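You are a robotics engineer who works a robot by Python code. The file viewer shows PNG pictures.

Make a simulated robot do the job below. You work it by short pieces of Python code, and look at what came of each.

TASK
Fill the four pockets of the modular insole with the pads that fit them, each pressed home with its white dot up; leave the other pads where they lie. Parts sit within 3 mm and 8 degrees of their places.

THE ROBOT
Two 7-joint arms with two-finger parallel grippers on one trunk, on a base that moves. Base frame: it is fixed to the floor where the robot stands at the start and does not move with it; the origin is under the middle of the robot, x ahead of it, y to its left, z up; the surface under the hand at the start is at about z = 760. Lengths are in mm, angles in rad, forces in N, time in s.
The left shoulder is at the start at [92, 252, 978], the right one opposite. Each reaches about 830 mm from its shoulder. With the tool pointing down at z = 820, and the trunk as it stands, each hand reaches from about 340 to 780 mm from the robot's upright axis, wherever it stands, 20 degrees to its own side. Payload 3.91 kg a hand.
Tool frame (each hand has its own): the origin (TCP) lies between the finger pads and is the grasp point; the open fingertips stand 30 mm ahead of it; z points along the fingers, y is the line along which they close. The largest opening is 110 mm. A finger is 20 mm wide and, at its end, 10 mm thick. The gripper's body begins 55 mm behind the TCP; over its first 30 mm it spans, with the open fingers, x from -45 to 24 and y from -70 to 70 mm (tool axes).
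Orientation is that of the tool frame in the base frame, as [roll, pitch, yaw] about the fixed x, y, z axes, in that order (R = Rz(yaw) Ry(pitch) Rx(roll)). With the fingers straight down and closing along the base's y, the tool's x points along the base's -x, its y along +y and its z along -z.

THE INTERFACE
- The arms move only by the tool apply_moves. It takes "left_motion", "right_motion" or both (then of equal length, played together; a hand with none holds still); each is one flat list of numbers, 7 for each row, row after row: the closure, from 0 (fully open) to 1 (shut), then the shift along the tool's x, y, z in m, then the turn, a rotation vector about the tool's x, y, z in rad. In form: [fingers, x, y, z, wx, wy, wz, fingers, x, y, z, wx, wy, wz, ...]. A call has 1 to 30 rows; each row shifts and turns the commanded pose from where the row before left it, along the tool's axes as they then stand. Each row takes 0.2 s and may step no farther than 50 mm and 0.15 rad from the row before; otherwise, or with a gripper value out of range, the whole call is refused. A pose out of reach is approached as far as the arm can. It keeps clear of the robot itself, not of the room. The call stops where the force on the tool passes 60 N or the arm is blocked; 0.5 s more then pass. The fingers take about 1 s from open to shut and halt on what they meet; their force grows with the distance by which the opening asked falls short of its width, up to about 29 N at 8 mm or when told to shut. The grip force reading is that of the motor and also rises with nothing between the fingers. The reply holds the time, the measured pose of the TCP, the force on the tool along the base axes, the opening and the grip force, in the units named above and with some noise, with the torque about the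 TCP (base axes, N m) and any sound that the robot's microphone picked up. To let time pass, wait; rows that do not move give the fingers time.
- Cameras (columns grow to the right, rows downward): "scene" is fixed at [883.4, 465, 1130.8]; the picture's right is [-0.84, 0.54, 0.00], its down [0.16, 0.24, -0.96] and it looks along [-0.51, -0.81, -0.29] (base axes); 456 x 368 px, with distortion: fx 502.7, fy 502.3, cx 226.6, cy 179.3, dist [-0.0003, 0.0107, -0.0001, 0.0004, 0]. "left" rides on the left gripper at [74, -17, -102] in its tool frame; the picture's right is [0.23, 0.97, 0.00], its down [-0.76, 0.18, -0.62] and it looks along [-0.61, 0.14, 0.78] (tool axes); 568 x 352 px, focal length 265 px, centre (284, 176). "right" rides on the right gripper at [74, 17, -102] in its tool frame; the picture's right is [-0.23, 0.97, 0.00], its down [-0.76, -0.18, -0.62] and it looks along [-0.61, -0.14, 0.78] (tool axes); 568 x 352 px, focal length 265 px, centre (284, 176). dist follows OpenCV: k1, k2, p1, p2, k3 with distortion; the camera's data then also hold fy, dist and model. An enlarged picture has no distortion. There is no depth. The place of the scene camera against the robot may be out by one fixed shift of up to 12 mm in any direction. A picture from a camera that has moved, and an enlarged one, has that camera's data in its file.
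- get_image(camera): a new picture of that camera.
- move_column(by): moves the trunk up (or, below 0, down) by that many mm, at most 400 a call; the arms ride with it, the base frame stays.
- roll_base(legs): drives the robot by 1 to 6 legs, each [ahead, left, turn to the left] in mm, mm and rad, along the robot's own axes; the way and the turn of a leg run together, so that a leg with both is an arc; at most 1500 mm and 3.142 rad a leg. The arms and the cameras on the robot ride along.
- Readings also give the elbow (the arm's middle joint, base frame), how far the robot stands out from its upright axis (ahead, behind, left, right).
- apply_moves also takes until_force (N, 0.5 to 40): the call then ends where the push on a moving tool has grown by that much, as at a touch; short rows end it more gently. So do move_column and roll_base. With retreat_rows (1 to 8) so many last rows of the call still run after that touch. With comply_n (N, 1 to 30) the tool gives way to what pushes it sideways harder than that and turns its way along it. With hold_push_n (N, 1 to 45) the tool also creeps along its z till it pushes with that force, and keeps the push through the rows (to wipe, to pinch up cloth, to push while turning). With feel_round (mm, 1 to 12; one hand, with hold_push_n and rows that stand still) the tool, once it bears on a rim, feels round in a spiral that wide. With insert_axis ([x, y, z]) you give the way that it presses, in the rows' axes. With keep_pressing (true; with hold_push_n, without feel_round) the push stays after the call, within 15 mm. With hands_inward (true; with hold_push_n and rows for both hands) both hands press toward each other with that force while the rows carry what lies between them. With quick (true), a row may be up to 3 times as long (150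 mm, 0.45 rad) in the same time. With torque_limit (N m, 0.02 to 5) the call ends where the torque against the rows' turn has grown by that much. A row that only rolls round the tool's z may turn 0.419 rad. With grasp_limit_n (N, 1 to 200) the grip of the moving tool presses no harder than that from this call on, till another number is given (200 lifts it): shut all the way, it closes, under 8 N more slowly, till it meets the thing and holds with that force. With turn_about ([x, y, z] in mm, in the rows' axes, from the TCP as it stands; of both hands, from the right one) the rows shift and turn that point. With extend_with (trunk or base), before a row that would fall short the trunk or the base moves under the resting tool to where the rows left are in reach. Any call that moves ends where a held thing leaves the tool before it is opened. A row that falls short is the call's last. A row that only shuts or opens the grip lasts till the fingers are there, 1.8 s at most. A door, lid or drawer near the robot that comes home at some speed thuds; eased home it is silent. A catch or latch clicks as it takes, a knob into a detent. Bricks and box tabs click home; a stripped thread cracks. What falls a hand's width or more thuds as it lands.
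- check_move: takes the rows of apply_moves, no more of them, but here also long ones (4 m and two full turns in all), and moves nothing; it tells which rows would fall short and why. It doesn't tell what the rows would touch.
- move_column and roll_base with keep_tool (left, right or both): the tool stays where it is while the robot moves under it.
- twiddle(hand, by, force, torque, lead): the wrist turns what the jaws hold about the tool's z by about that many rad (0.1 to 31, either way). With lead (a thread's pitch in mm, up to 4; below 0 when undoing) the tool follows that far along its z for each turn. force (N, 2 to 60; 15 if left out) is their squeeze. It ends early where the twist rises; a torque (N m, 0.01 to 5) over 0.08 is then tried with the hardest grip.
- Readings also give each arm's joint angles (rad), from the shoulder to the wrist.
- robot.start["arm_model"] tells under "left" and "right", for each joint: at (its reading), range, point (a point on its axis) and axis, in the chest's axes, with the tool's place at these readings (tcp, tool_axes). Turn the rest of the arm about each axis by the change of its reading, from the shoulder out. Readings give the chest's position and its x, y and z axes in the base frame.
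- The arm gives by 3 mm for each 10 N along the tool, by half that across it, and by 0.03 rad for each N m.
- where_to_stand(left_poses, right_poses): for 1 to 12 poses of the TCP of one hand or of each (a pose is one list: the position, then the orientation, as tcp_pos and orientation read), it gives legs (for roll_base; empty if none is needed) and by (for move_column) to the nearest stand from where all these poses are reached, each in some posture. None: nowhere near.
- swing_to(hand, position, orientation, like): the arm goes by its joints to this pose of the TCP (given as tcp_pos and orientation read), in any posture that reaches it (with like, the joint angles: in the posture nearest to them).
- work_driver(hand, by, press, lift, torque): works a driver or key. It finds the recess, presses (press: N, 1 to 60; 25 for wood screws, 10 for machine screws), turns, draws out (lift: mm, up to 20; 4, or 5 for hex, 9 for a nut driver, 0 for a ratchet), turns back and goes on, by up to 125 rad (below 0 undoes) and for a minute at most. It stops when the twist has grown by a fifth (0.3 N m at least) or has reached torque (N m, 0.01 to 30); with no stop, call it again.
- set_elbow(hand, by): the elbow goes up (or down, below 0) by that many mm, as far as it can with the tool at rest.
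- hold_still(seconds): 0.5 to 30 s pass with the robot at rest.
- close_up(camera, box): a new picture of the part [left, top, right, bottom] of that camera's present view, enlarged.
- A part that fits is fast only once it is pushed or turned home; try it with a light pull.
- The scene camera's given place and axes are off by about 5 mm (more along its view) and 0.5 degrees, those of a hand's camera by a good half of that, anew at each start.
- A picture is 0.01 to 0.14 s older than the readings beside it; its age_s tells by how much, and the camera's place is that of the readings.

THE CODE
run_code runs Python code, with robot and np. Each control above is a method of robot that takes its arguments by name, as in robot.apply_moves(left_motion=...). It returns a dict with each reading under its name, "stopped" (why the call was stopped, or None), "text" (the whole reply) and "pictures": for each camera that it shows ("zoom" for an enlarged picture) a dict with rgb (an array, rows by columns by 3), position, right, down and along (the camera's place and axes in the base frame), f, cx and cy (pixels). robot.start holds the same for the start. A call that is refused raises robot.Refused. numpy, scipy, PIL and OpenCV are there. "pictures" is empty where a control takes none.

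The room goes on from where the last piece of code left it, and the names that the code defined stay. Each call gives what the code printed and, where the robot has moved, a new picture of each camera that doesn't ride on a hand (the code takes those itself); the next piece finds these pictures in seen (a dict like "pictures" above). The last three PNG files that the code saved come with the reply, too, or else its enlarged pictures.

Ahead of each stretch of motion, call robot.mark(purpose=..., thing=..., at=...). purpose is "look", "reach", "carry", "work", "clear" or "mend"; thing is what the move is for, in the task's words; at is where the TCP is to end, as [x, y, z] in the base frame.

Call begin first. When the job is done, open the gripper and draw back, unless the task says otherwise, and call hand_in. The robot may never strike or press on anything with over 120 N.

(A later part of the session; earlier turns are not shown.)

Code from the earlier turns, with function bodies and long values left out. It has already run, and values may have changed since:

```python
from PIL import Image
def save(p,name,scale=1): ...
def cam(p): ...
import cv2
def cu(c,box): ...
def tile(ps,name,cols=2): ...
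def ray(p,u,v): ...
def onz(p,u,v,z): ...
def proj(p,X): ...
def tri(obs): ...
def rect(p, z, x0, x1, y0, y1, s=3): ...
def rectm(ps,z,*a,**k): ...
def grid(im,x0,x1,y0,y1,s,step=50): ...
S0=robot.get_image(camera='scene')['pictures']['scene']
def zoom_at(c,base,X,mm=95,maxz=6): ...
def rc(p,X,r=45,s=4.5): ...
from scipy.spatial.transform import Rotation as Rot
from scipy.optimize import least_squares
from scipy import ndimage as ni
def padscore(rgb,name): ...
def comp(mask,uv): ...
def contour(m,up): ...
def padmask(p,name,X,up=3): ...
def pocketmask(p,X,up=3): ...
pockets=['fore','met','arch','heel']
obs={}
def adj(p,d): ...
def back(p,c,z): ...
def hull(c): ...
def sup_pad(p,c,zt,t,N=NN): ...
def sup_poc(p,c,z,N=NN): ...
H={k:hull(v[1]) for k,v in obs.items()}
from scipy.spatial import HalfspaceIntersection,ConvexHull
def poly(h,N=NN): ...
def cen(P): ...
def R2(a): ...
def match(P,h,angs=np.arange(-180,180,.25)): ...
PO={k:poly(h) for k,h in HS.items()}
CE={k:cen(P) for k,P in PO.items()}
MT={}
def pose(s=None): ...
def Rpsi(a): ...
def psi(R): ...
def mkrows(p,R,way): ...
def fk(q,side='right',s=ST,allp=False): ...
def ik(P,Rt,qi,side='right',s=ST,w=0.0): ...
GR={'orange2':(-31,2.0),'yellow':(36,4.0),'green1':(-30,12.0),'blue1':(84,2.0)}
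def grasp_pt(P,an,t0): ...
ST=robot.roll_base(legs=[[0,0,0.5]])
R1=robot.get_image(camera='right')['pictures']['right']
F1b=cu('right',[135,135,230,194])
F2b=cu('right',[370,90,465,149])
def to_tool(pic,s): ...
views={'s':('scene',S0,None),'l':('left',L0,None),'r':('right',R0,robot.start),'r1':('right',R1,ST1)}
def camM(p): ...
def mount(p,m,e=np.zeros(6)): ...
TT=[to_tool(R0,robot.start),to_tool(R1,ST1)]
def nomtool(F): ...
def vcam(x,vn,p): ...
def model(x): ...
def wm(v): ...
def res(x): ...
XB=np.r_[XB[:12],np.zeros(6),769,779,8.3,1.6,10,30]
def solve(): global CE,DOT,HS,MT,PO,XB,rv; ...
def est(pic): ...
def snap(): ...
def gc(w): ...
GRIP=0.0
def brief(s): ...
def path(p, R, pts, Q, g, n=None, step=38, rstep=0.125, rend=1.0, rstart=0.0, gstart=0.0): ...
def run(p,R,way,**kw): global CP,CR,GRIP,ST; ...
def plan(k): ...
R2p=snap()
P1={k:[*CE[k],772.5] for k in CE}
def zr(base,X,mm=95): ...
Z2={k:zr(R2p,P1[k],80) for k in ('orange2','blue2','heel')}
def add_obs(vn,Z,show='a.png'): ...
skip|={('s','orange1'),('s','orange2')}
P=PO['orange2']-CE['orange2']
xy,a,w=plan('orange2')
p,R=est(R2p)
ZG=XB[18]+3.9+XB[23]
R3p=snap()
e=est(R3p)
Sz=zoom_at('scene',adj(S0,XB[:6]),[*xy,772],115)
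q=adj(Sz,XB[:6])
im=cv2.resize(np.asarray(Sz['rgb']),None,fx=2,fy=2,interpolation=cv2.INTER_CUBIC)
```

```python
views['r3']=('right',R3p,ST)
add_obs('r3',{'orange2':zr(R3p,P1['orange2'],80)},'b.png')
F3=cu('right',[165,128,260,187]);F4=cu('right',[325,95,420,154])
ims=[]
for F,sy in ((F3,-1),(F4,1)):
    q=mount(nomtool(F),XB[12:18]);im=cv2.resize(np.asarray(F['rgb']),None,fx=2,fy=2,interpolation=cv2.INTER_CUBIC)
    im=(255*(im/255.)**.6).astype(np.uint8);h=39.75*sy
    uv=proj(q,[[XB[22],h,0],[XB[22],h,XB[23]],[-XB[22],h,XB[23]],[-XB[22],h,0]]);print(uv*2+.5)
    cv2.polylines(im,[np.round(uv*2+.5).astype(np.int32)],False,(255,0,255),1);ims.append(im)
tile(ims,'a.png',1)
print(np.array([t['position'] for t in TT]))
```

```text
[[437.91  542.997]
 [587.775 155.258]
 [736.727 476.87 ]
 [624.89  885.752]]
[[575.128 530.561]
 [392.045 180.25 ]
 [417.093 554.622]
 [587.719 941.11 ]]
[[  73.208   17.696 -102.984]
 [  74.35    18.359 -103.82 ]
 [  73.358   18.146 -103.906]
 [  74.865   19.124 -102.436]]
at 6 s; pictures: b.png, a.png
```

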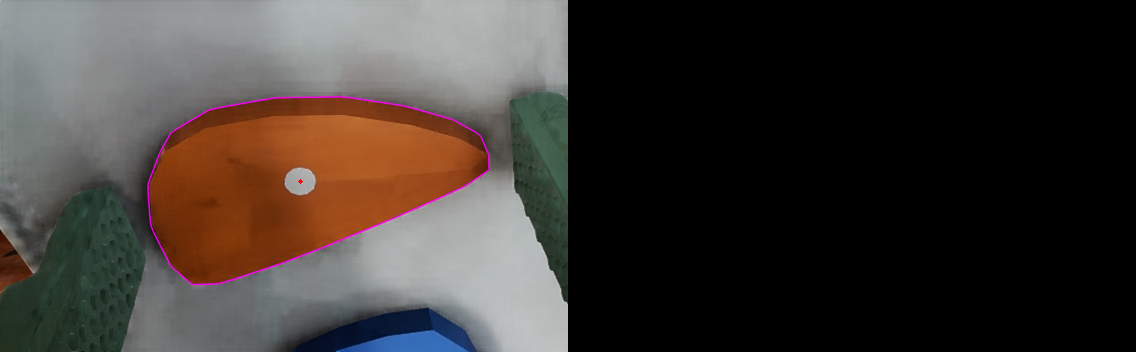

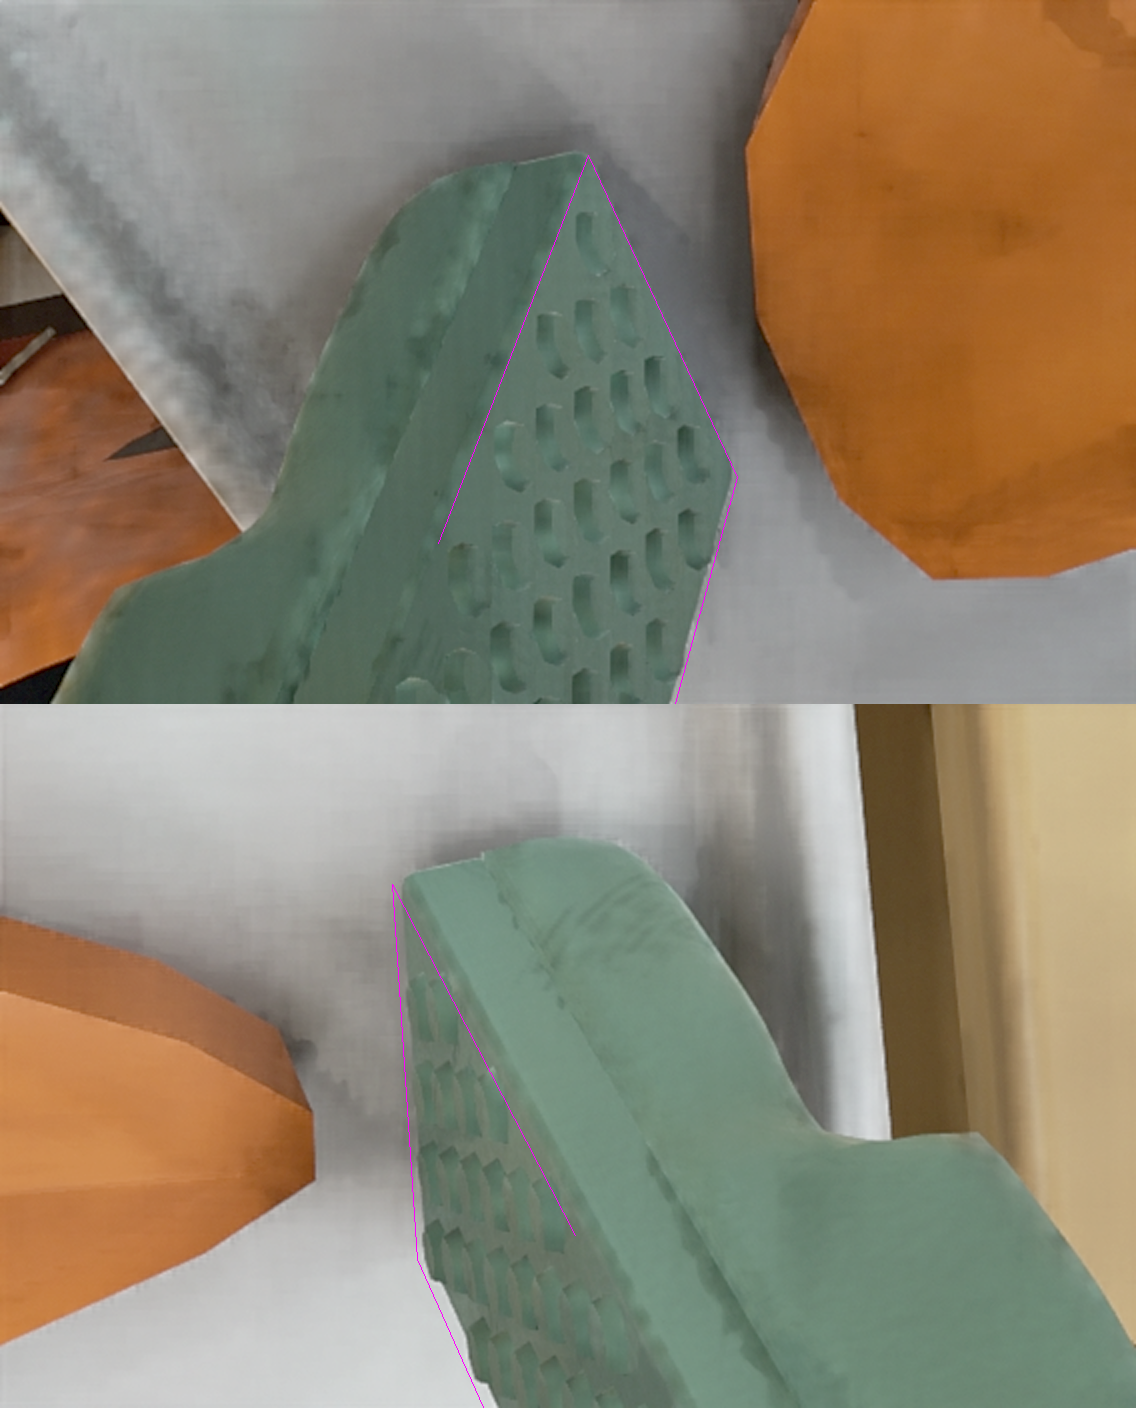

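```python
FC=[(F1b,(641,130),(1,-54.95)),(F1b,(810,440),(-1,-54.95)),(F2b,(230,154),(1,54.95)),(F2b,(225,534),(-1,54.95)),
    (F3,(583,150),(1,-39.75)),(F3,(733,474),(-1,-39.75)),(F4,(403,174),(1,39.75)),(F4,(426,552),(-1,39.75))]
INS=0.8
def tcp_of(x,vn):
    i=24+6*rv.index(vn);return est(adj(views[vn][1],x[i:i+6]))
def res(x):
    out,dots=model(x);r=[]
    for k,v in out.items(): a,w,m=wm(v);r.append(((a-m)*w[:,None]/0.6).ravel())
    for k,v in dots.items(): a,w,m=wm(v);r.append(((a-m)*w[:,None]/0.08).ravel())
    for F,uv,(sx,y) in FC:
        q=mount(nomtool(F),x[12:18]);r.append((proj(q,[sx*x[22],y+np.sign(y)*INS,x[23]])-(np.array(uv)-.5)/2)/3)
    r+=[x[0:3]/4,x[3:6]/0.006,x[6:9]/2.5,x[9:12]/0.004,x[12:15]/2.5,x[15:18]/0.004,[(x[22]-10)/.5,(x[23]-30)/.2],x[24:]/np.tile([.5,.5,.5,.002,.002,.002],len(rv))]
    return np.concatenate(r)
solve()
print(np.array([proj(mount(nomtool(F),XB[12:18]),[sx*XB[22],y+np.sign(y)*INS,XB[23]])-(np.array(uv)-.5)/2 for F,uv,(sx,y) in FC]).T)
for vn in rv: e=tcp_of(XB,vn);print(vn,e[0],psi(e[1]),e[1].as_matrix()[:,2],views[vn][2]['right_tcp_pos'])
print('tip over tray',e[0][2]-XB[23]-XB[18],plan('orange2'))
q=adj(Sz,XB[:6])
for sy in (-1,1): print(proj(q,e[0]+e[1].apply([[10,sy*40.55,XB[23]],[-10,sy*40.55,XB[23]]]))*2+.5)
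```

```text
[[ 2.842 -0.296 -2.418  0.009 -0.012  0.   ]
 [ 1.58   3.799 -3.243  0.004 -0.001  0.003]
 [-3.305 -3.417  1.557 -0.001  0.002  0.006]] 
 [764.614 774.664   8.1     1.7     9.75   29.958] sd [0.661 0.653 0.151 0.088 0.119 0.201] 
 [[-0.055 -0.01   0.421  0.    -0.     0.001]
 [-0.119 -0.38  -0.377  0.     0.001 -0.002]
 [-0.322 -0.088 -0.242  0.     0.001 -0.   ]
 [ 0.394  0.37   0.373  0.001 -0.001 -0.   ]] 43.52450748689617
blue1 {'s': (0.01, 0.19), 'l': (0.03, 0.07), 'r': (-0.04, 0.07), 'r1': (0.02, 0.05)}
yellow {'s': (0.08, 0.19), 'l': (0.01, 0.07), 'r': (-0.03, 0.06)}
blue2 {'s': (0.01, 0.12), 'l': (-0.02, 0.11), 'r1': (-0.0, 0.08), 'r2': (0.01, 0.05)}
fore {'s': (0.0, 0.25), 'r1': (-0.0, 0.02)}
met {'s': (0.08, 0.25), 'l': (-0.13, 0.22), 'r1': (0.07, 0.13)}
arch {'s': (0.09, 0.21), 'l': (-0.09, 0.13), 'r1': (0.05, 0.07)}
heel {'s': (0.05, 0.17), 'l': (-0.05, 0.12), 'r': (0.01, 0.09), 'r1': (0.02, 0.06)}
green2 {'l': (0.02, 0.07), 'r1': (-0.02, 0.07)}
green1 {'r': (0.0, 0.0)}
orange1 {'r': (-0.0, 0.06), 'r1': (0.0, 0.06)}
orange2 {'r1': (-0.01, 0.11), 'r2': (0.01, 0.03), 'r3': (-0.0, 0.02)}
green1 [ 577.667 -339.489] 0.172 -98.5 [ 534.486 -175.384    0.36 ]
blue1 [ 649.49  -233.946] 0.077 -41.65 [603.696  -7.137   0.508]
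yellow [ 660.972 -158.139] 0.132 121.15 [ 549.985 -128.514    0.541]
orange2 [ 707.293 -103.699] 0.157 -96.15 [580.725 -73.716   0.487]
[[ 1.296  1.144 -2.064 -1.624 -0.662 -1.042  1.448  1.968]
 [ 0.269  1.412  0.062  3.137  0.22  -1.252 -1.339 -3.018]]
r [ 409.989 -283.337 1015.987] -0.02165850518042725 [ 0.001  0.001 -1.   ] [409.3, -282.9, 1015.9]
r1 [ 495.516  -53.144 1016.051] 28.470460625766993 [-0.     0.001 -1.   ] [496.1, -52.4, 1016.0]
r2 [705.309 -98.43  834.434] 58.72539033424569 [-0.003 -0.003 -1.   ] [705.1, -98.8, 834.0]
r3 [704.866 -98.917 796.142] 60.24852211423265 [ 0.003  0.004 -1.   ] [705.5, -99.0, 796.5]
tip over tray 1.5703485819647085 (array([704.045, -99.514]), 60, np.float64(68.27289718088717))
[[167.392 375.247]
 [132.444 459.91 ]]
[[785.932 357.35 ]
 [769.359 441.044]]
at 6 s; pictures: none, as the robot has not moved
```

```python
p,R=tcp_of(XB,'r3');xy,a,w=plan('orange2');t=np.array([*xy,p[2]+2.0])
run(p,R,[(t,R,gc(75)),(t,R,gc(72)),(t,R,1.0)])
R4p=snap();e=est(R4p);print(e[0],psi(e[1]),e[1].as_matrix()[:,2])
save(R4p,'a.png',2)
save(zoom_at('scene',adj(S0,XB[:6]),[*xy,772],115),'b.png',2)
```

```text
{'t': 6.9, 'stopped': None, 'right_tcp_pos': [705.0, -99.4, 800.3], 'right_orientation': [-3.141, 0.002, -2.089], 'right_wrist_force': [0.4, -0.5, 0.5], 'right_wrist_torque': [0.05, 0.0, 0.0], 'right_finger_gap': 66.8, 'right_gripper_force': 28.9} ["right joints allow a turn about the tool's z of: [3.316, -2.793]"]
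[ 704.416 -100.331  798.964] 60.33826460023781 [ 0.002  0.003 -1.   ]
at 7 s; pictures: scene, a.png, b.png
```

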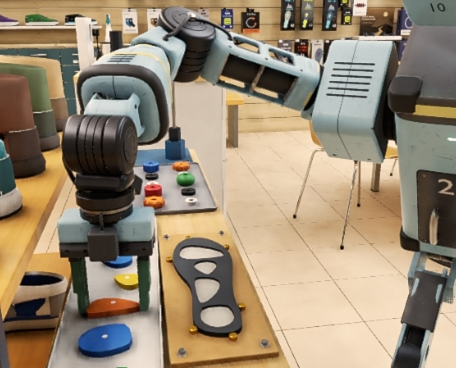

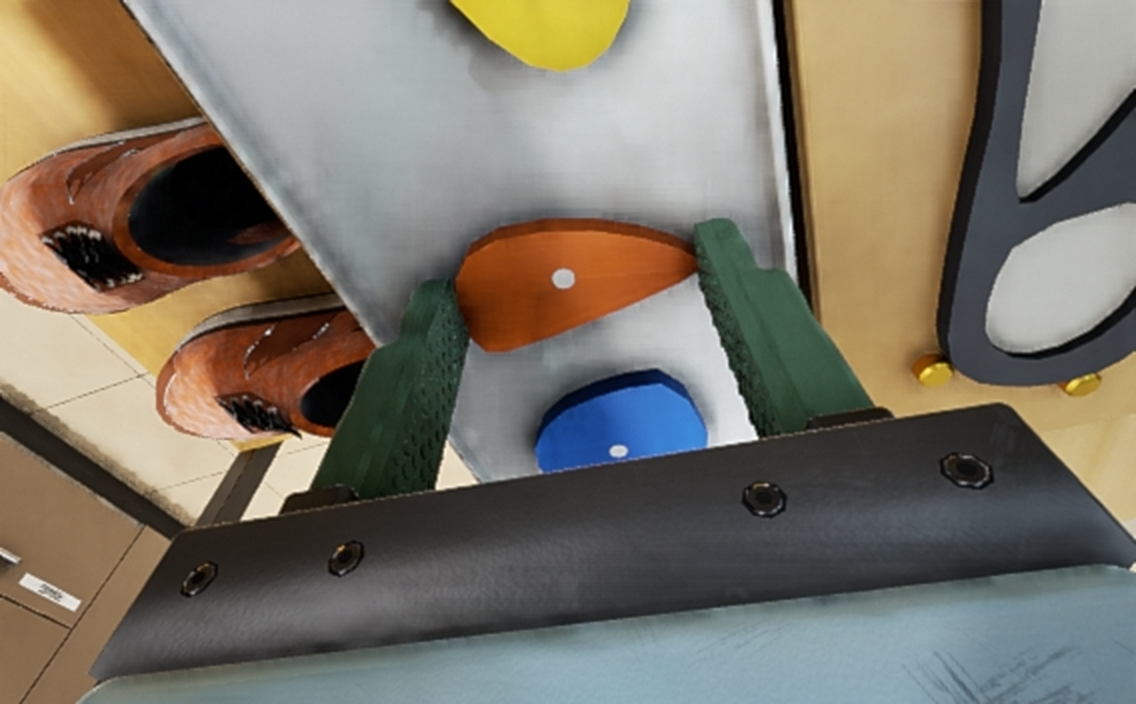

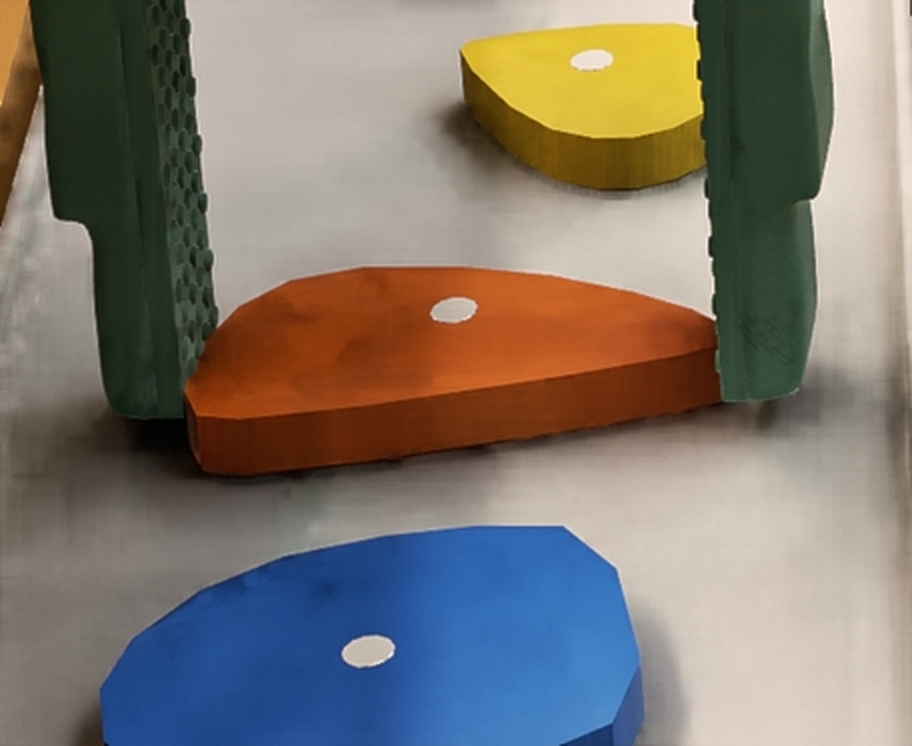

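```python
def place_plan(k):
    xy,a,w=plan(k);da,s=MT[k];return s[:2]+R2(np.radians(da))@(xy-CE[k]),a+da
p,R=est(R4p);xy,a=place_plan('orange2');ZH=p[2]+(XB[19]-XB[18])+9;print(xy,a,ZH)
robot.mark(purpose='carry',thing='orange arch pad',at=[*map(float,xy),805])
run(p,R,path(p,R,[[p[0],p[1],855],[*xy,865],[*xy,ZH]],Rpsi(a),1.0,rstart=.17,rend=.95,rstep=.145))
R5p=snap();e=est(R5p);print(e[0],psi(e[1]),e[1].as_matrix()[:,2])
save(R5p,'a.png',2)
S5=zoom_at('scene',adj(S0,XB[:6]),[*xy,780],115);save(S5,'b.png',2)
```

```text
[585.234 -70.935] -36.15000000000005 818.0142724061976
{'t': 11.2, 'stopped': None, 'right_tcp_pos': [584.1, -71.2, 817.3], 'right_orientation': [3.141, 0.001, 2.51], 'right_wrist_force': [-0.2, -0.8, -0.5], 'right_wrist_torque': [0.03, 0.0, -0.01], 'right_finger_gap': 66.8, 'right_gripper_force': 28.7} ["right joints allow a turn about the tool's z of: [1.396, -4.887]"]
[583.461 -72.37  816.77 ] -36.1319890753262 [ 0.002 -0.001 -1.   ]
at 11 s; pictures: scene, a.png, b.png
```

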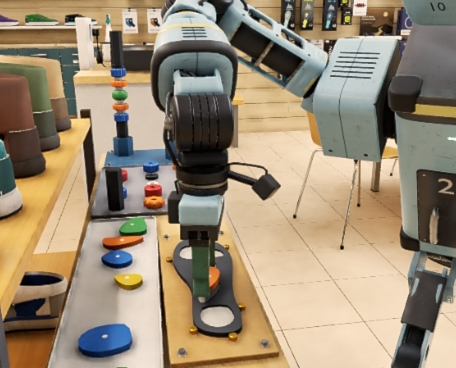

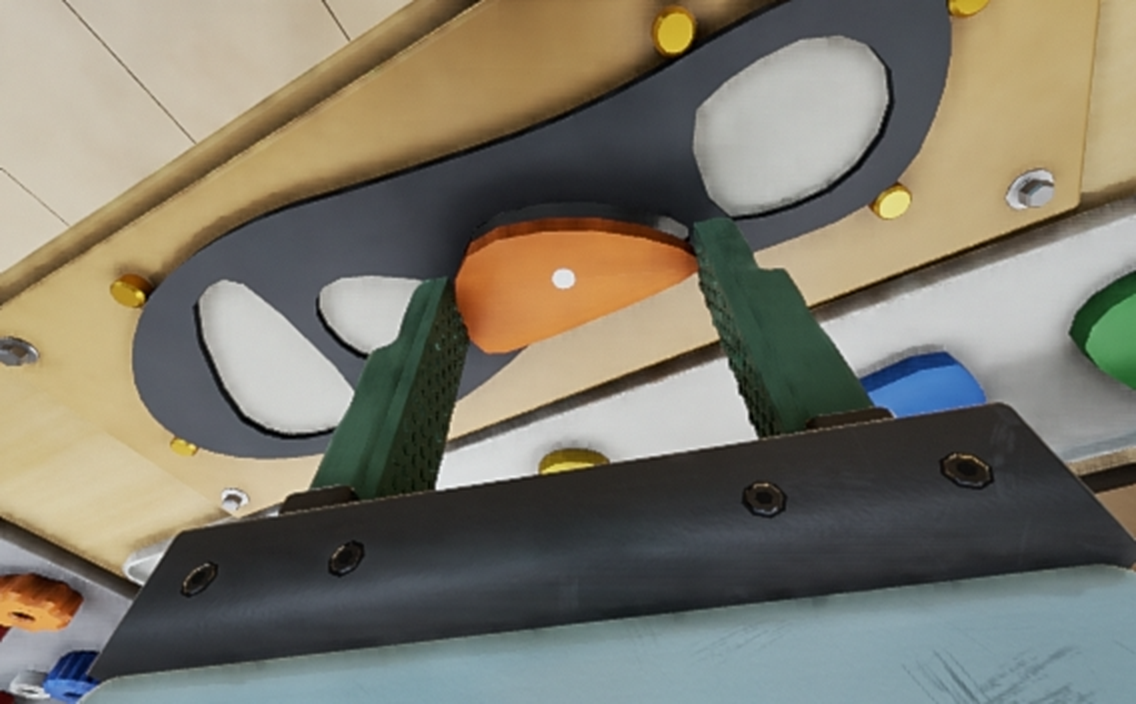

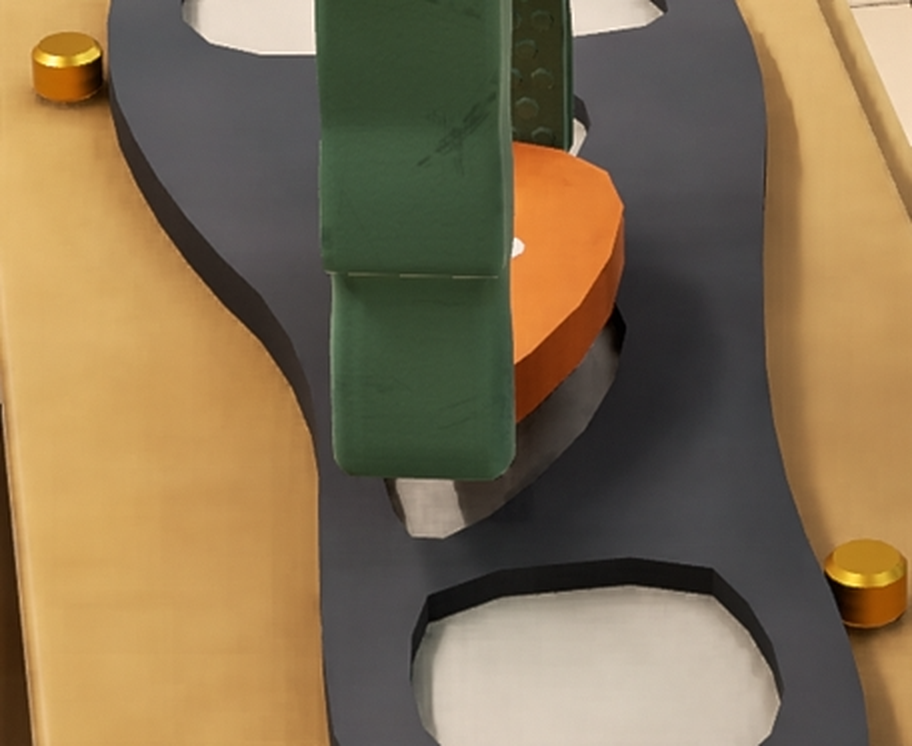

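```python
def toolcam(pic): return mount(nomtool(pic),XB[12:18])
def worldcam(pic,p,R):
    q=toolcam(pic);q['position']=p+R.apply(q['position'])
    for k in ('right','down','along'): q[k]=R.apply(q[k])
    return q
def resample(P,ds=1.0):
    Q=np.vstack([P,P[:1]]);L=np.r_[0,np.cumsum(np.linalg.norm(np.diff(Q,axis=0),axis=1))];s=np.arange(0,L[-1],ds)
    f=lambda s:np.c_[np.interp(s%L[-1],L,Q[:,0]),np.interp(s%L[-1],L,Q[:,1])]
    T=f(s+.4)-f(s-.4);T/=np.linalg.norm(T,axis=1)[:,None];return f(s),np.c_[T[:,1],-T[:,0]]
def pocket_edges(pic,q,names,rng_=2.5):
    im=cv2.GaussianBlur(np.asarray(pic['rgb']).astype(np.float32),(0,0),.8);Hh,W=im.shape[:2];o=[]
    ss=np.arange(-rng_-1.2,rng_+1.21,.05)
    for k in names:
        for X,n in zip(*resample(PO[k])):
            uv=proj(q,np.c_[X+ss[:,None]*n,np.full(len(ss),XB[19])]).astype(np.float32)
            if uv.min()<2 or uv[:,0].max()>W-3 or uv[:,1].max()>Hh-3: continue
            c=np.stack([ni.map_coordinates(im[...,j],[uv[:,1],uv[:,0]],order=1) for j in range(3)],-1);g=c.mean(1)
            wall=4*((X-q['position'][:2])@n)/(q['position'][2]-XB[19])
            if -.1<wall<.7: continue
            d=ni.gaussian_filter1d(g,3,order=1)*(1 if wall>0 else -1);i=24+np.argmax(d[24:-24])
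            a,b=c[i-10],c[i+14];sat=lambda v:(v.max()-v.min())/(v.max()+25)
            if abs(a.mean()-b.mean())<9 or sat(a)>.17 or sat(b)>.24 or b[1]>b[2]+2 or b[0]>b[2]+6 or b.mean()>115: continue
            o.append((uv[i],X,n,k))
    return o
def fit_hand(pics,p,R,names):
    x=np.zeros(6);mk=lambda x:(p+x[:3],Rot.from_rotvec(x[3:])*R)
    for rg in (2.5,1.0):
        E=[(pic,pocket_edges(pic,worldcam(pic,*mk(x)),names,rg)) for pic in pics];E=[(pic,[np.array(v) for v in zip(*e)]) for pic,e in E if e]
        def f(x): return np.concatenate([((back(worldcam(pic,*mk(x)),uv,XB[19])-X)*n).sum(1)/.3 for pic,(uv,X,n,kk) in E]+[x[:3]/[1,1,.6],x[3:]/[.002,.002,.004]])
        s=least_squares(f,x,loss='cauchy',f_scale=1.0,x_scale=[1,1,1,.002,.002,.002]);x=s.x
    kk=np.concatenate([e[1][3] for e in E]);r=s.fun[:-6]*.3
    print('hand corr',x,{str(k):(int((kk==k).sum()),round(float(np.median(r[kk==k])),2),round(float(np.median(abs(r[kk==k]))),2)) for k in set(kk)})
    return mk(x),E
def sdist(poly_,pts):
    h=ConvexHull(poly_).equations;return (pts@h[:,:2].T+h[:,2]).max(1)
def padpts(k):
    P=PO[k]-CE[k];return np.vstack([np.c_[P,np.zeros(len(P))],np.c_[P,np.full(len(P),XB[20])]]),np.r_[DOT[k]-CE[k],XB[20]+XB[21]]
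def finger_hulls(q,p,R,gap):
    return [proj(q,p+R.apply([[a,sy*(gap/2+b),c] for a in(-11,11) for b in(-.7,14) for c in(31,-40)])) for sy in(-1,1)]
def pad_obs(k,pic,q,c0,Q0,p,R,gap):
    V,D=padpts(k);q=dict(q);im=np.asarray(pic['rgb']).astype(np.uint8).copy();FH=finger_hulls(q,p,R,gap)
    if k.startswith('green'):
        for h in FH: cv2.fillConvexPoly(im,cv2.convexHull(np.round(h).astype(np.int32)),(60,60,60))
    q['rgb']=im;c,d=padmask(q,k,c0+Q0.apply(D));c=c[::12]
    ppm=q['f']/np.linalg.norm(c0-q['position']);ok=np.ones(len(c),bool)
    for h in FH: ok&=sdist(h,c)>.8*ppm
    ok&=(c.min(1)>2)&(c[:,0]<im.shape[1]-3)&(c[:,1]<im.shape[0]-3)
    return q,c[ok],d,ppm
def fit_pad(k,O,c0,Q0,tilt=.02,zs=1.0):
    V,D=padpts(k);mk=lambda x:(c0+x[:3],Rot.from_rotvec(x[3:])*Q0)
    def f(x):
        c,Q=mk(x);r=[]
        for q,pts,d,ppm in O:
            r.append((sdist(proj(q,c+Q.apply(V)),pts)/ppm-x[6])/.3)
            if d is not None: r.append((proj(q,c+Q.apply(D))-d)/ppm/.15)
        return np.concatenate(r+[x[:3]/[5,5,zs],x[3:6]/[tilt,tilt,.2],[x[6]/.08]])
    mk=lambda x:(c0+x[:3],Rot.from_rotvec(x[3:6])*Q0)
    s=least_squares(f,np.zeros(7),loss='soft_l1',x_scale=[1,1,1,.02,.02,.02,.1]);print('pad corr',s.x,'res',np.median(abs(s.fun))*.3)
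    return mk(s.x)
def draw(pic,q,polys,pts=(),sc=2):
    im=cv2.resize(np.asarray(pic['rgb']).astype(np.uint8),None,fx=sc,fy=sc,interpolation=cv2.INTER_CUBIC);im=(255*(im/255.)**.7).astype(np.uint8)
    for X,col in polys: cv2.polylines(im,[np.round(((proj(q,X)+.5)*sc-.5)*8).astype(np.int32)],True,col,1,cv2.LINE_AA,3)
    for u in pts: cv2.circle(im,tuple(np.round((u+.5)*sc-.5).astype(int)),1,(255,255,0),-1)
    return im
def P3(k): return np.c_[PO[k],np.full(len(PO[k]),XB[19])]
def Rz(a): return Rot.from_euler('z',a,degrees=True)
free=list(pockets)
def measure(k,pic,hold):
    zs=[cu('right',b) for b in ([190,70,390,194],[0,0,284,176],[284,0,568,176],[0,100,284,276],[284,80,568,256])]
    (p,R),E=fit_hand(zs,*est(pic),free)
    c0,Q0=p+R.apply(hold[0]),R*hold[1];q=worldcam(zs[0],p,R)
    o=pad_obs(k,zs[0],q,c0,Q0,p,R,ST['right_finger_gap']);c,Q=fit_pad(k,[o],c0,Q0)
    da,s=MT[k];print('hand',p,psi(R),'pad',c,'over top',c[2]-XB[19],'need xy',s[:2]-c[:2],'need rot deg',np.degrees((Rz(da)*Q.inv()).as_rotvec()),'tips over pad bottom',p[2]-XB[23]-c[2])
    V=c+Q.apply(padpts(k)[0]);n=len(V)//2;pl=[(P3(f),(0,255,0)) for f in free]+[(V[:n],(255,0,255)),(V[n:],(0,255,255))]
    Image.fromarray(draw(zs[0],q,pl,E[0][1][0])).save('a.png')
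    Sz=zoom_at('scene',adj(S0,XB[:6]),[*s[:2],780],100);Image.fromarray(draw(Sz,adj(Sz,XB[:6]),pl)).save('b.png')
    return p,R,c,Q
def hold_of(k,pic):
    p,R=est(pic);return R.inv().apply(np.r_[CE[k],XB[18]]-p),R.inv()
HOLD=hold_of('orange2',R4p)
M=measure('orange2',R5p,HOLD)
```

```text
hand corr [ 1.385  1.903  1.381 -0.001 -0.003 -0.001] {'heel': (203, -0.02, 0.07), 'met': (132, -0.01, 0.05), 'fore': (214, 0.02, 0.1), 'arch': (153, -0.11, 0.13)}
pad corr [-0.922 -0.695  0.085  0.001  0.014 -0.001 -0.008] res 0.08796682933354698
hand [584.846 -70.467 818.152] -36.17872643319452 pad [580.227 -73.859 783.768] over top 9.104253527131618 need xy [0.498 0.143] need rot deg [-0.057 -0.629  0.436] tips over pad bottom 4.425616673325294
at 11 s; pictures: a.png, b.png
```

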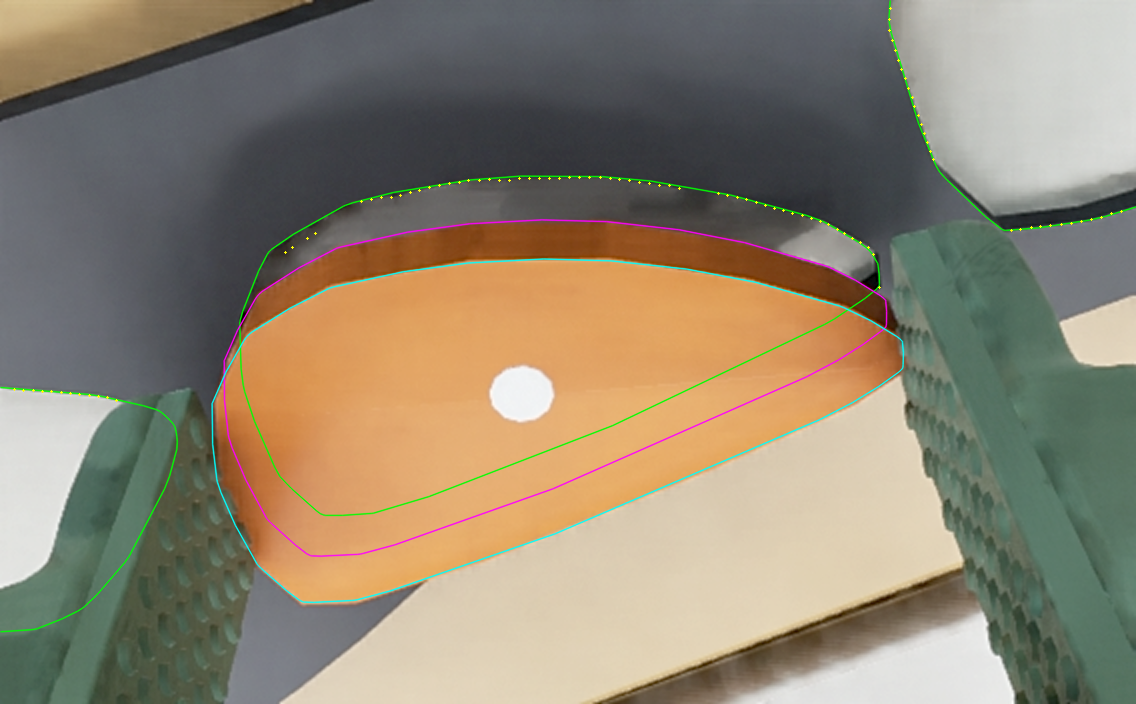

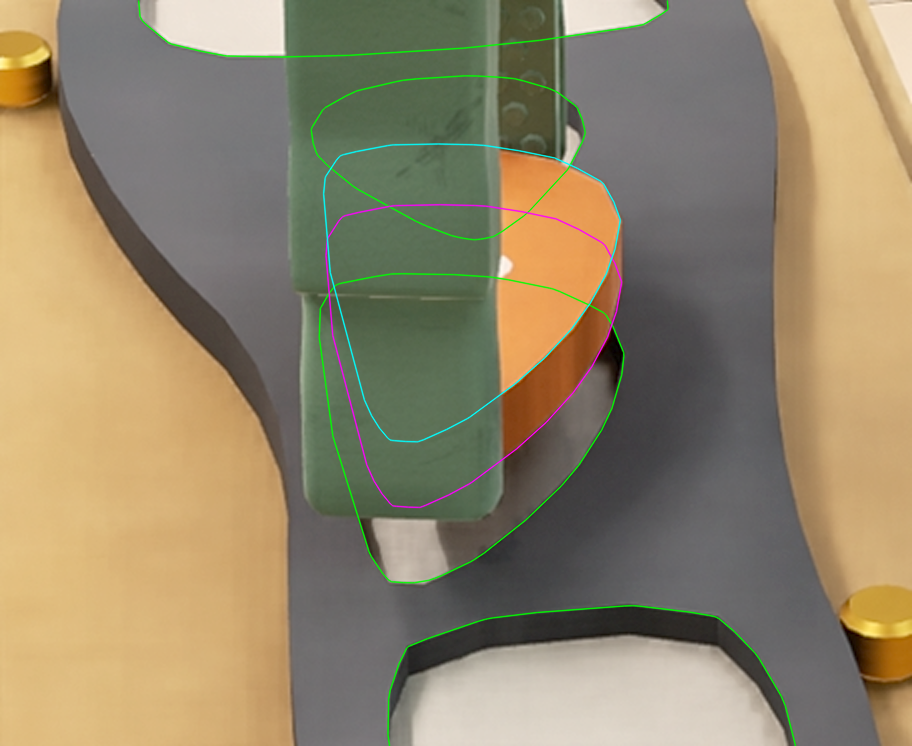

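```python
def insert(k,M,force=6):
    p,R,c,Q=M;da,s=MT[k];dz=Rz(np.degrees((Rz(da)*Q.inv()).as_rotvec()[2]))
    t=np.r_[s[:2],XB[19]]+dz.apply(p-c);h=c[2]-XB[19]
    hs=[h*.62,h*.3,.8,-.7,-2,-3.1,-4,-4.8,-5.5,-6.2]
    run(p,R,[(t+[0,0,z],dz*R,1.0) for z in hs],until_force=force)
    return R.inv().apply(c-p),R.inv()*Q
HOLD=insert('orange2',M)
R6p=snap();M=measure('orange2',R6p,HOLD)
```

```text
{'t': 14.0, 'stopped': "stopped in row 10 (right hand): the force on the tool changed by as much as was asked; the commanded pose now lies on the row's line, as far along as the tool got", 'right_tcp_pos': [585.6, -70.5, 804.8], 'right_orientation': [-3.14, 0.005, 2.51], 'right_wrist_force': [0.6, -0.9, 0.3], 'right_wrist_torque': [-0.02, -0.04, 0.01], 'right_finger_gap': 66.8, 'right_gripper_force': 29.1} ["right joints allow a turn about the tool's z of: [1.396, -4.887]", 'heard: snap', "stopped in row 10 (right hand): the force on the tool changed by as much as was asked; the commanded pose now lies on the row's line, as far along as the tool got"]
hand corr [ 0.339  1.515 -0.013 -0.    -0.002  0.003] {'met': (116, -0.06, 0.07), 'fore': (196, 0.03, 0.09), 'heel': (213, -0.02, 0.03)}
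pad corr [ 0.075 -0.649  0.201  0.03   0.041  0.001 -0.044] res 0.07019584750162816
hand [585.257 -70.2   805.918] -36.03538883272634 pad [580.704 -74.245 771.737] over top -2.9268166081258187 need xy [0.021 0.529] need rot deg [-1.782 -3.006  0.235] tips over pad bottom 4.223268123245248
at 14 s; pictures: scene, a.png, b.png
```

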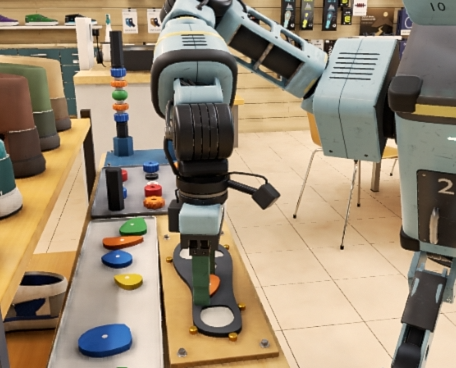

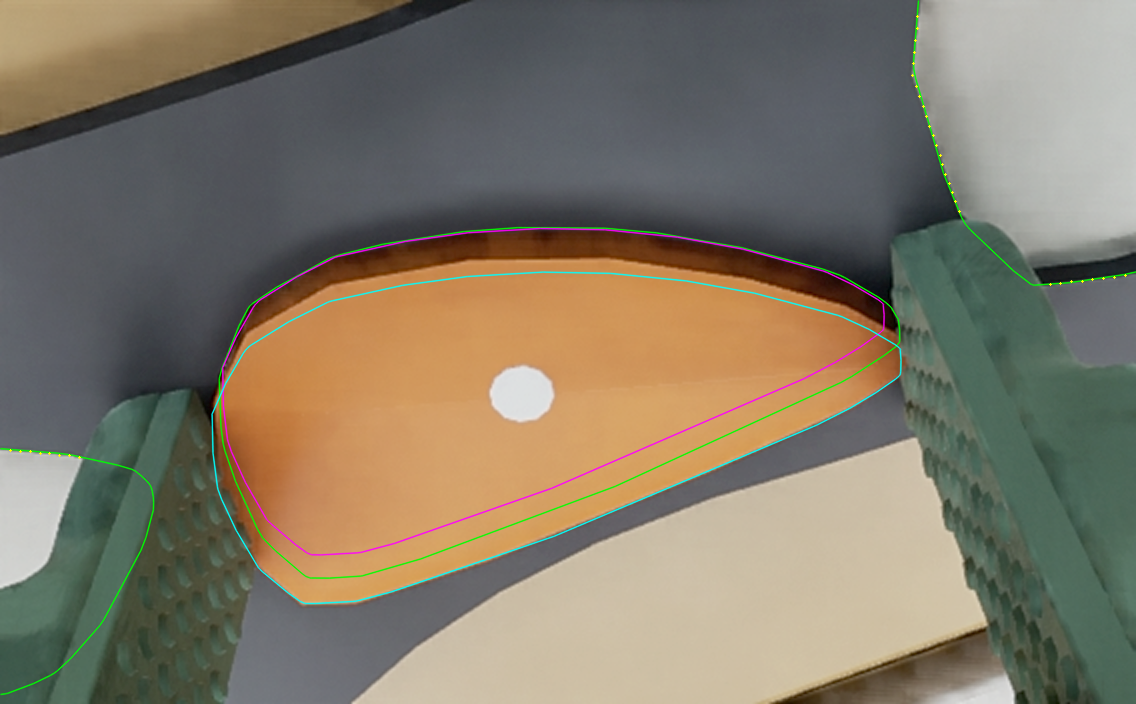

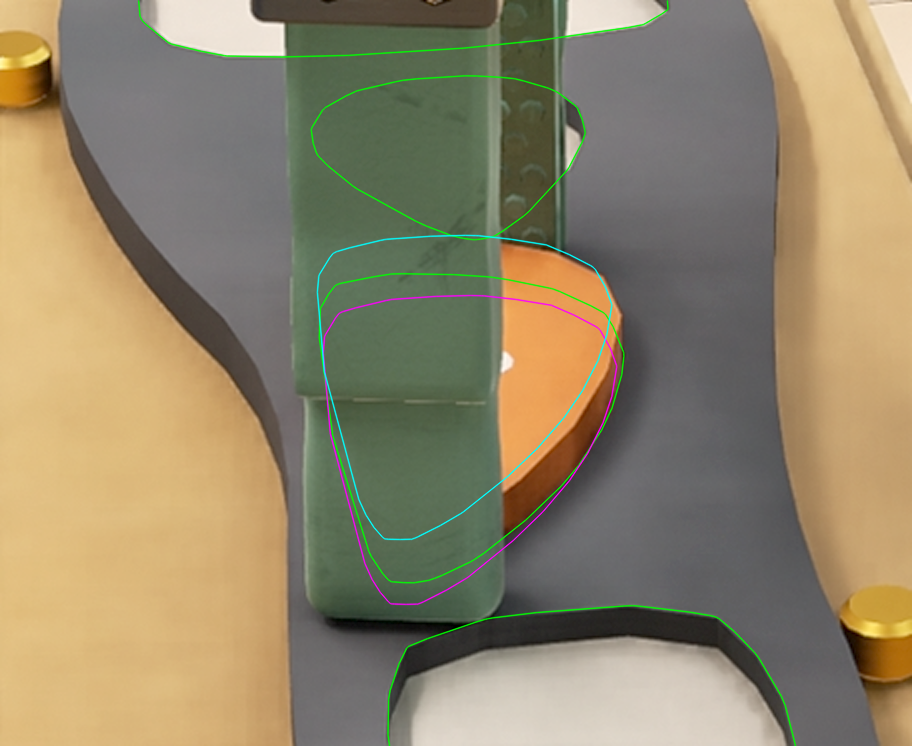

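```python
free.remove('arch')
def rows(lst,**kw):
    global ST
    ST=robot.apply_moves(right_motion=[float(v) for dz in lst for v in (GRIP,0,0,dz/1000,0,0,0)],**kw);brief(ST)
def scene_dot(k):
    da,s=MT[k];X=np.r_[s[:2]+R2(np.radians(da))@(DOT[k]-CE[k]),XB[19]+6]
    return zoom_at('scene',adj(S0,XB[:6]),[*s[:2],778],80)
def handpose():
    pic=snap();zs=[cu('right',b) for b in ([190,70,390,194],[0,0,284,176],[284,0,568,176],[0,100,284,276],[284,80,568,256])]
    (p,R),E=fit_hand(zs,*est(pic),free);print('hand',p,psi(R),'pad bottom',(p+R.apply(HOLD[0]))[2]-XB[19]);return p,R,zs[0]
robot.mark(purpose='work',thing='orange arch pad',at=[585,-70,805])
A0=scene_dot('orange2')
rows([1.2]*6,until_force=14)
h1=handpose();A1=scene_dot('orange2')
tile([A0,A1],'a.png')
```

```text
{'t': 15.8, 'stopped': "stopped in row 6 (right hand): the force on the tool changed by as much as was asked; the commanded pose now lies on the row's line, as far along as the tool got", 'right_tcp_pos': [586.1, -70.5, 805.5], 'right_orientation': [-3.141, 0.003, 2.514], 'right_wrist_force': [-0.9, -0.4, 3.3], 'right_wrist_torque': [-0.02, -0.03, 0.02], 'right_finger_gap': 66.8, 'right_gripper_force': 29.3} ["right joints allow a turn about the tool's z of: [1.396, -4.887]", "stopped in row 6 (right hand): the force on the tool changed by as much as was asked; the commanded pose now lies on the row's line, as far along as the tool got"]
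hand corr [-0.266  1.265  0.042 -0.    -0.003 -0.001] {'met': (116, -0.06, 0.07), 'fore': (196, 0.03, 0.08), 'heel': (213, -0.02, 0.04)}
hand [585.338 -70.08  805.851] -36.057798381064984 pad bottom -3.1939738822645722
at 16 s; pictures: scene, a.png
```

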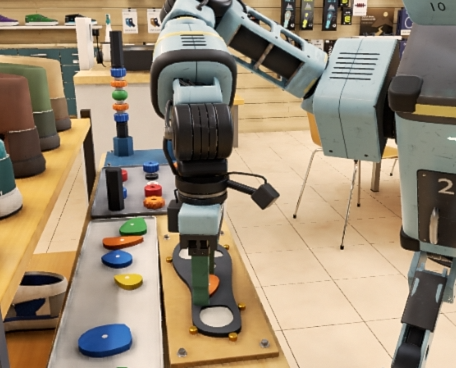

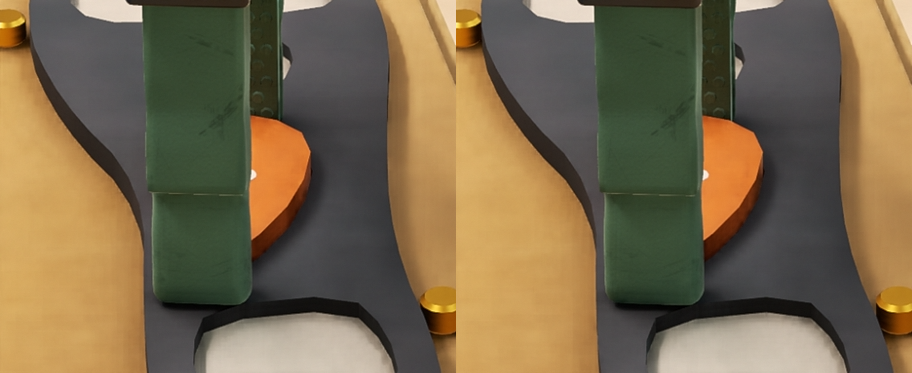

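```python
rows([-1.0,-1.0,0,0,0])
h2=handpose();A2=scene_dot('orange2');tile([A1,A2],'a.png')
```

```text
{'t': 16.9, 'stopped': None, 'right_tcp_pos': [586.2, -70.1, 805.8], 'right_orientation': [3.14, 0.001, 2.511], 'right_wrist_force': [-0.1, 0.4, 0.3], 'right_wrist_torque': [-0.01, 0.03, -0.02], 'right_finger_gap': 66.8, 'right_gripper_force': 28.7} ["right joints allow a turn about the tool's z of: [1.396, -4.887]"]
hand corr [-1.112  0.506  0.465  0.    -0.003  0.   ] {'met': (116, -0.06, 0.06), 'fore': (196, 0.03, 0.09), 'heel': (213, -0.01, 0.05)}
hand [585.291 -70.017 805.905] -36.05977533586683 pad bottom -3.14265040221278
at 17 s; pictures: scene, a.png
```

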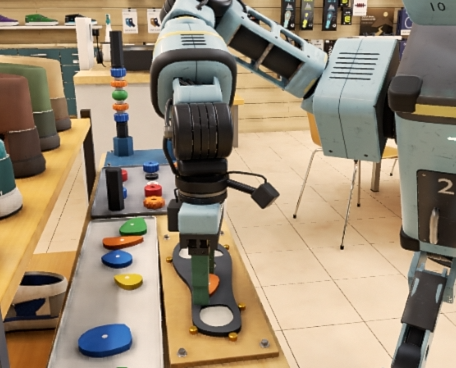

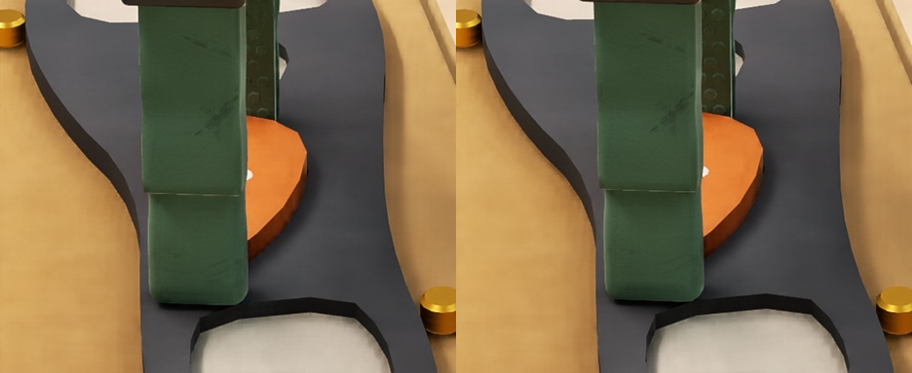

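```python
rows([-0.8,-0.8,0,0,0])
h2=handpose();A3=scene_dot('orange2');tile([A2,A3],'a.png')
```

```text
{'t': 18.0, 'stopped': None, 'right_tcp_pos': [585.4, -70.1, 808.1], 'right_orientation': [3.14, 0.001, 2.511], 'right_wrist_force': [-0.1, 0.9, 0.0], 'right_wrist_torque': [0.03, 0.01, 0.02], 'right_finger_gap': 66.8, 'right_gripper_force': 29.0} ["right joints allow a turn about the tool's z of: [1.396, -4.887]"]
hand corr [-0.559  1.562 -2.219 -0.002 -0.003  0.001] {'met': (117, -0.05, 0.05), 'fore': (197, 0.03, 0.08), 'heel': (213, -0.01, 0.05)}
hand [585.242 -69.863 805.906] -36.06710975103794 pad bottom -3.141122419946896
at 18 s; pictures: scene, a.png
```

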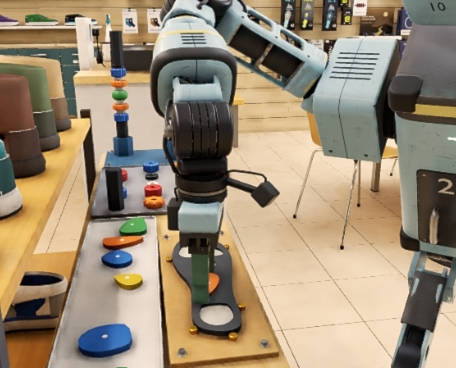

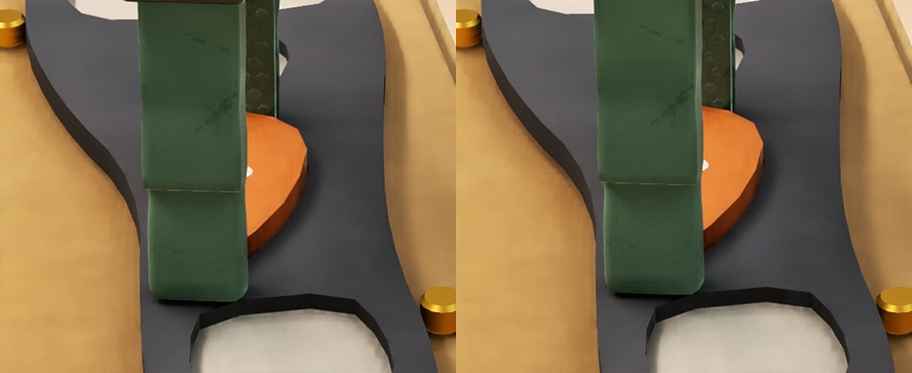

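```python
rows([1.4,1.4])
p,R=pose();p=np.array([585.3,-70.1,805.6]);R=h2[1]
xy,a,w=plan('yellow');print(xy,a,w)
robot.mark(purpose='clear',thing='orange arch pad',at=[585,-70,806])
run(p,R,[(p,R,gc(76))])
robot.mark(purpose='reach',thing='yellow pad',at=[*map(float,xy),799])
run(p,R,path(p,R,[[p[0],p[1],865],[*xy,865],[*xy,822]],Rpsi(a),gc(w+12),rstart=.2,gstart=.25,step=32))
R7p=snap();e=est(R7p);print(e[0],psi(e[1]),e[1].as_matrix()[:,2])
def locate(k,pic):
    p,R=est(pic);z=cu('right',[190,55,390,179]);q=worldcam(z,p,R);c0=np.r_[CE[k],XB[18]];Q0=Rz(0)
    o=pad_obs(k,z,q,c0,Q0,p,R,ST['right_finger_gap']);c,Q=fit_pad(k,[o],c0,Q0,tilt=.002,zs=.7)
    V=c+Q.apply(padpts(k)[0]);n=len(V)//2
    Image.fromarray(draw(z,q,[(V[:n],(255,0,255)),(V[n:],(0,255,255))],o[1])).save('a.png')
    p2,R2_=c0+Q.inv().apply(p-c),Q.inv()*R;print('hand rel. pad model',p2,psi(R2_),'cmd',CP);return p2,R2_
HP=locate('yellow',R7p)
Sz=zoom_at('scene',adj(S0,XB[:6]),[575,-80,776],190);Image.fromarray(draw(Sz,adj(Sz,XB[:6]),[(P3(f),(0,255,0)) for f in free])).save('b.png')
save(scene_dot('orange2'),'c.png',2)
```

```text
{'t': 18.7, 'stopped': None, 'right_tcp_pos': [585.4, -70.5, 806.1], 'right_orientation': [3.14, 0.003, 2.511], 'right_wrist_force': [1.0, 1.1, 0.3], 'right_wrist_torque': [0.0, -0.04, 0.05], 'right_finger_gap': 66.8, 'right_gripper_force': 28.4} ["right joints allow a turn about the tool's z of: [1.396, -4.887]"]
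[ 658.618 -154.905] -54 32.8102891598835
{'t': 19.3, 'stopped': None, 'right_tcp_pos': [585.4, -70.5, 806.1], 'right_orientation': [3.14, 0.003, 2.511], 'right_wrist_force': [0.3, 0.4, 1.1], 'right_wrist_torque': [0.05, 0.0, -0.01], 'right_finger_gap': 75.7, 'right_gripper_force': 0.1} ["right joints allow a turn about the tool's z of: [1.396, -4.887]"]
{'t': 21.0, 'stopped': None, 'right_tcp_pos': [658.9, -156.5, 822.2], 'right_orientation': [-3.138, -0.006, 2.199], 'right_wrist_force': [-0.4, -0.2, 0.5], 'right_wrist_torque': [-0.01, 0.03, -0.03], 'right_finger_gap': 46.1, 'right_gripper_force': 0.0} ["right joints allow a turn about the tool's z of: [1.571, -4.887]"]
[ 658.142 -156.048  821.683] -53.97893704213116 [-0.004  0.001 -1.   ]
pad corr [-0.842 -0.855 -0.272  0.    -0.     0.009 -0.019] res 0.05110061462797407
hand rel. pad model [ 659.02  -155.175  821.955] -54.50272929753881 cmd [ 658.618 -154.905  822.   ]
at 21 s; pictures: scene, a.png, b.png, c.png
```

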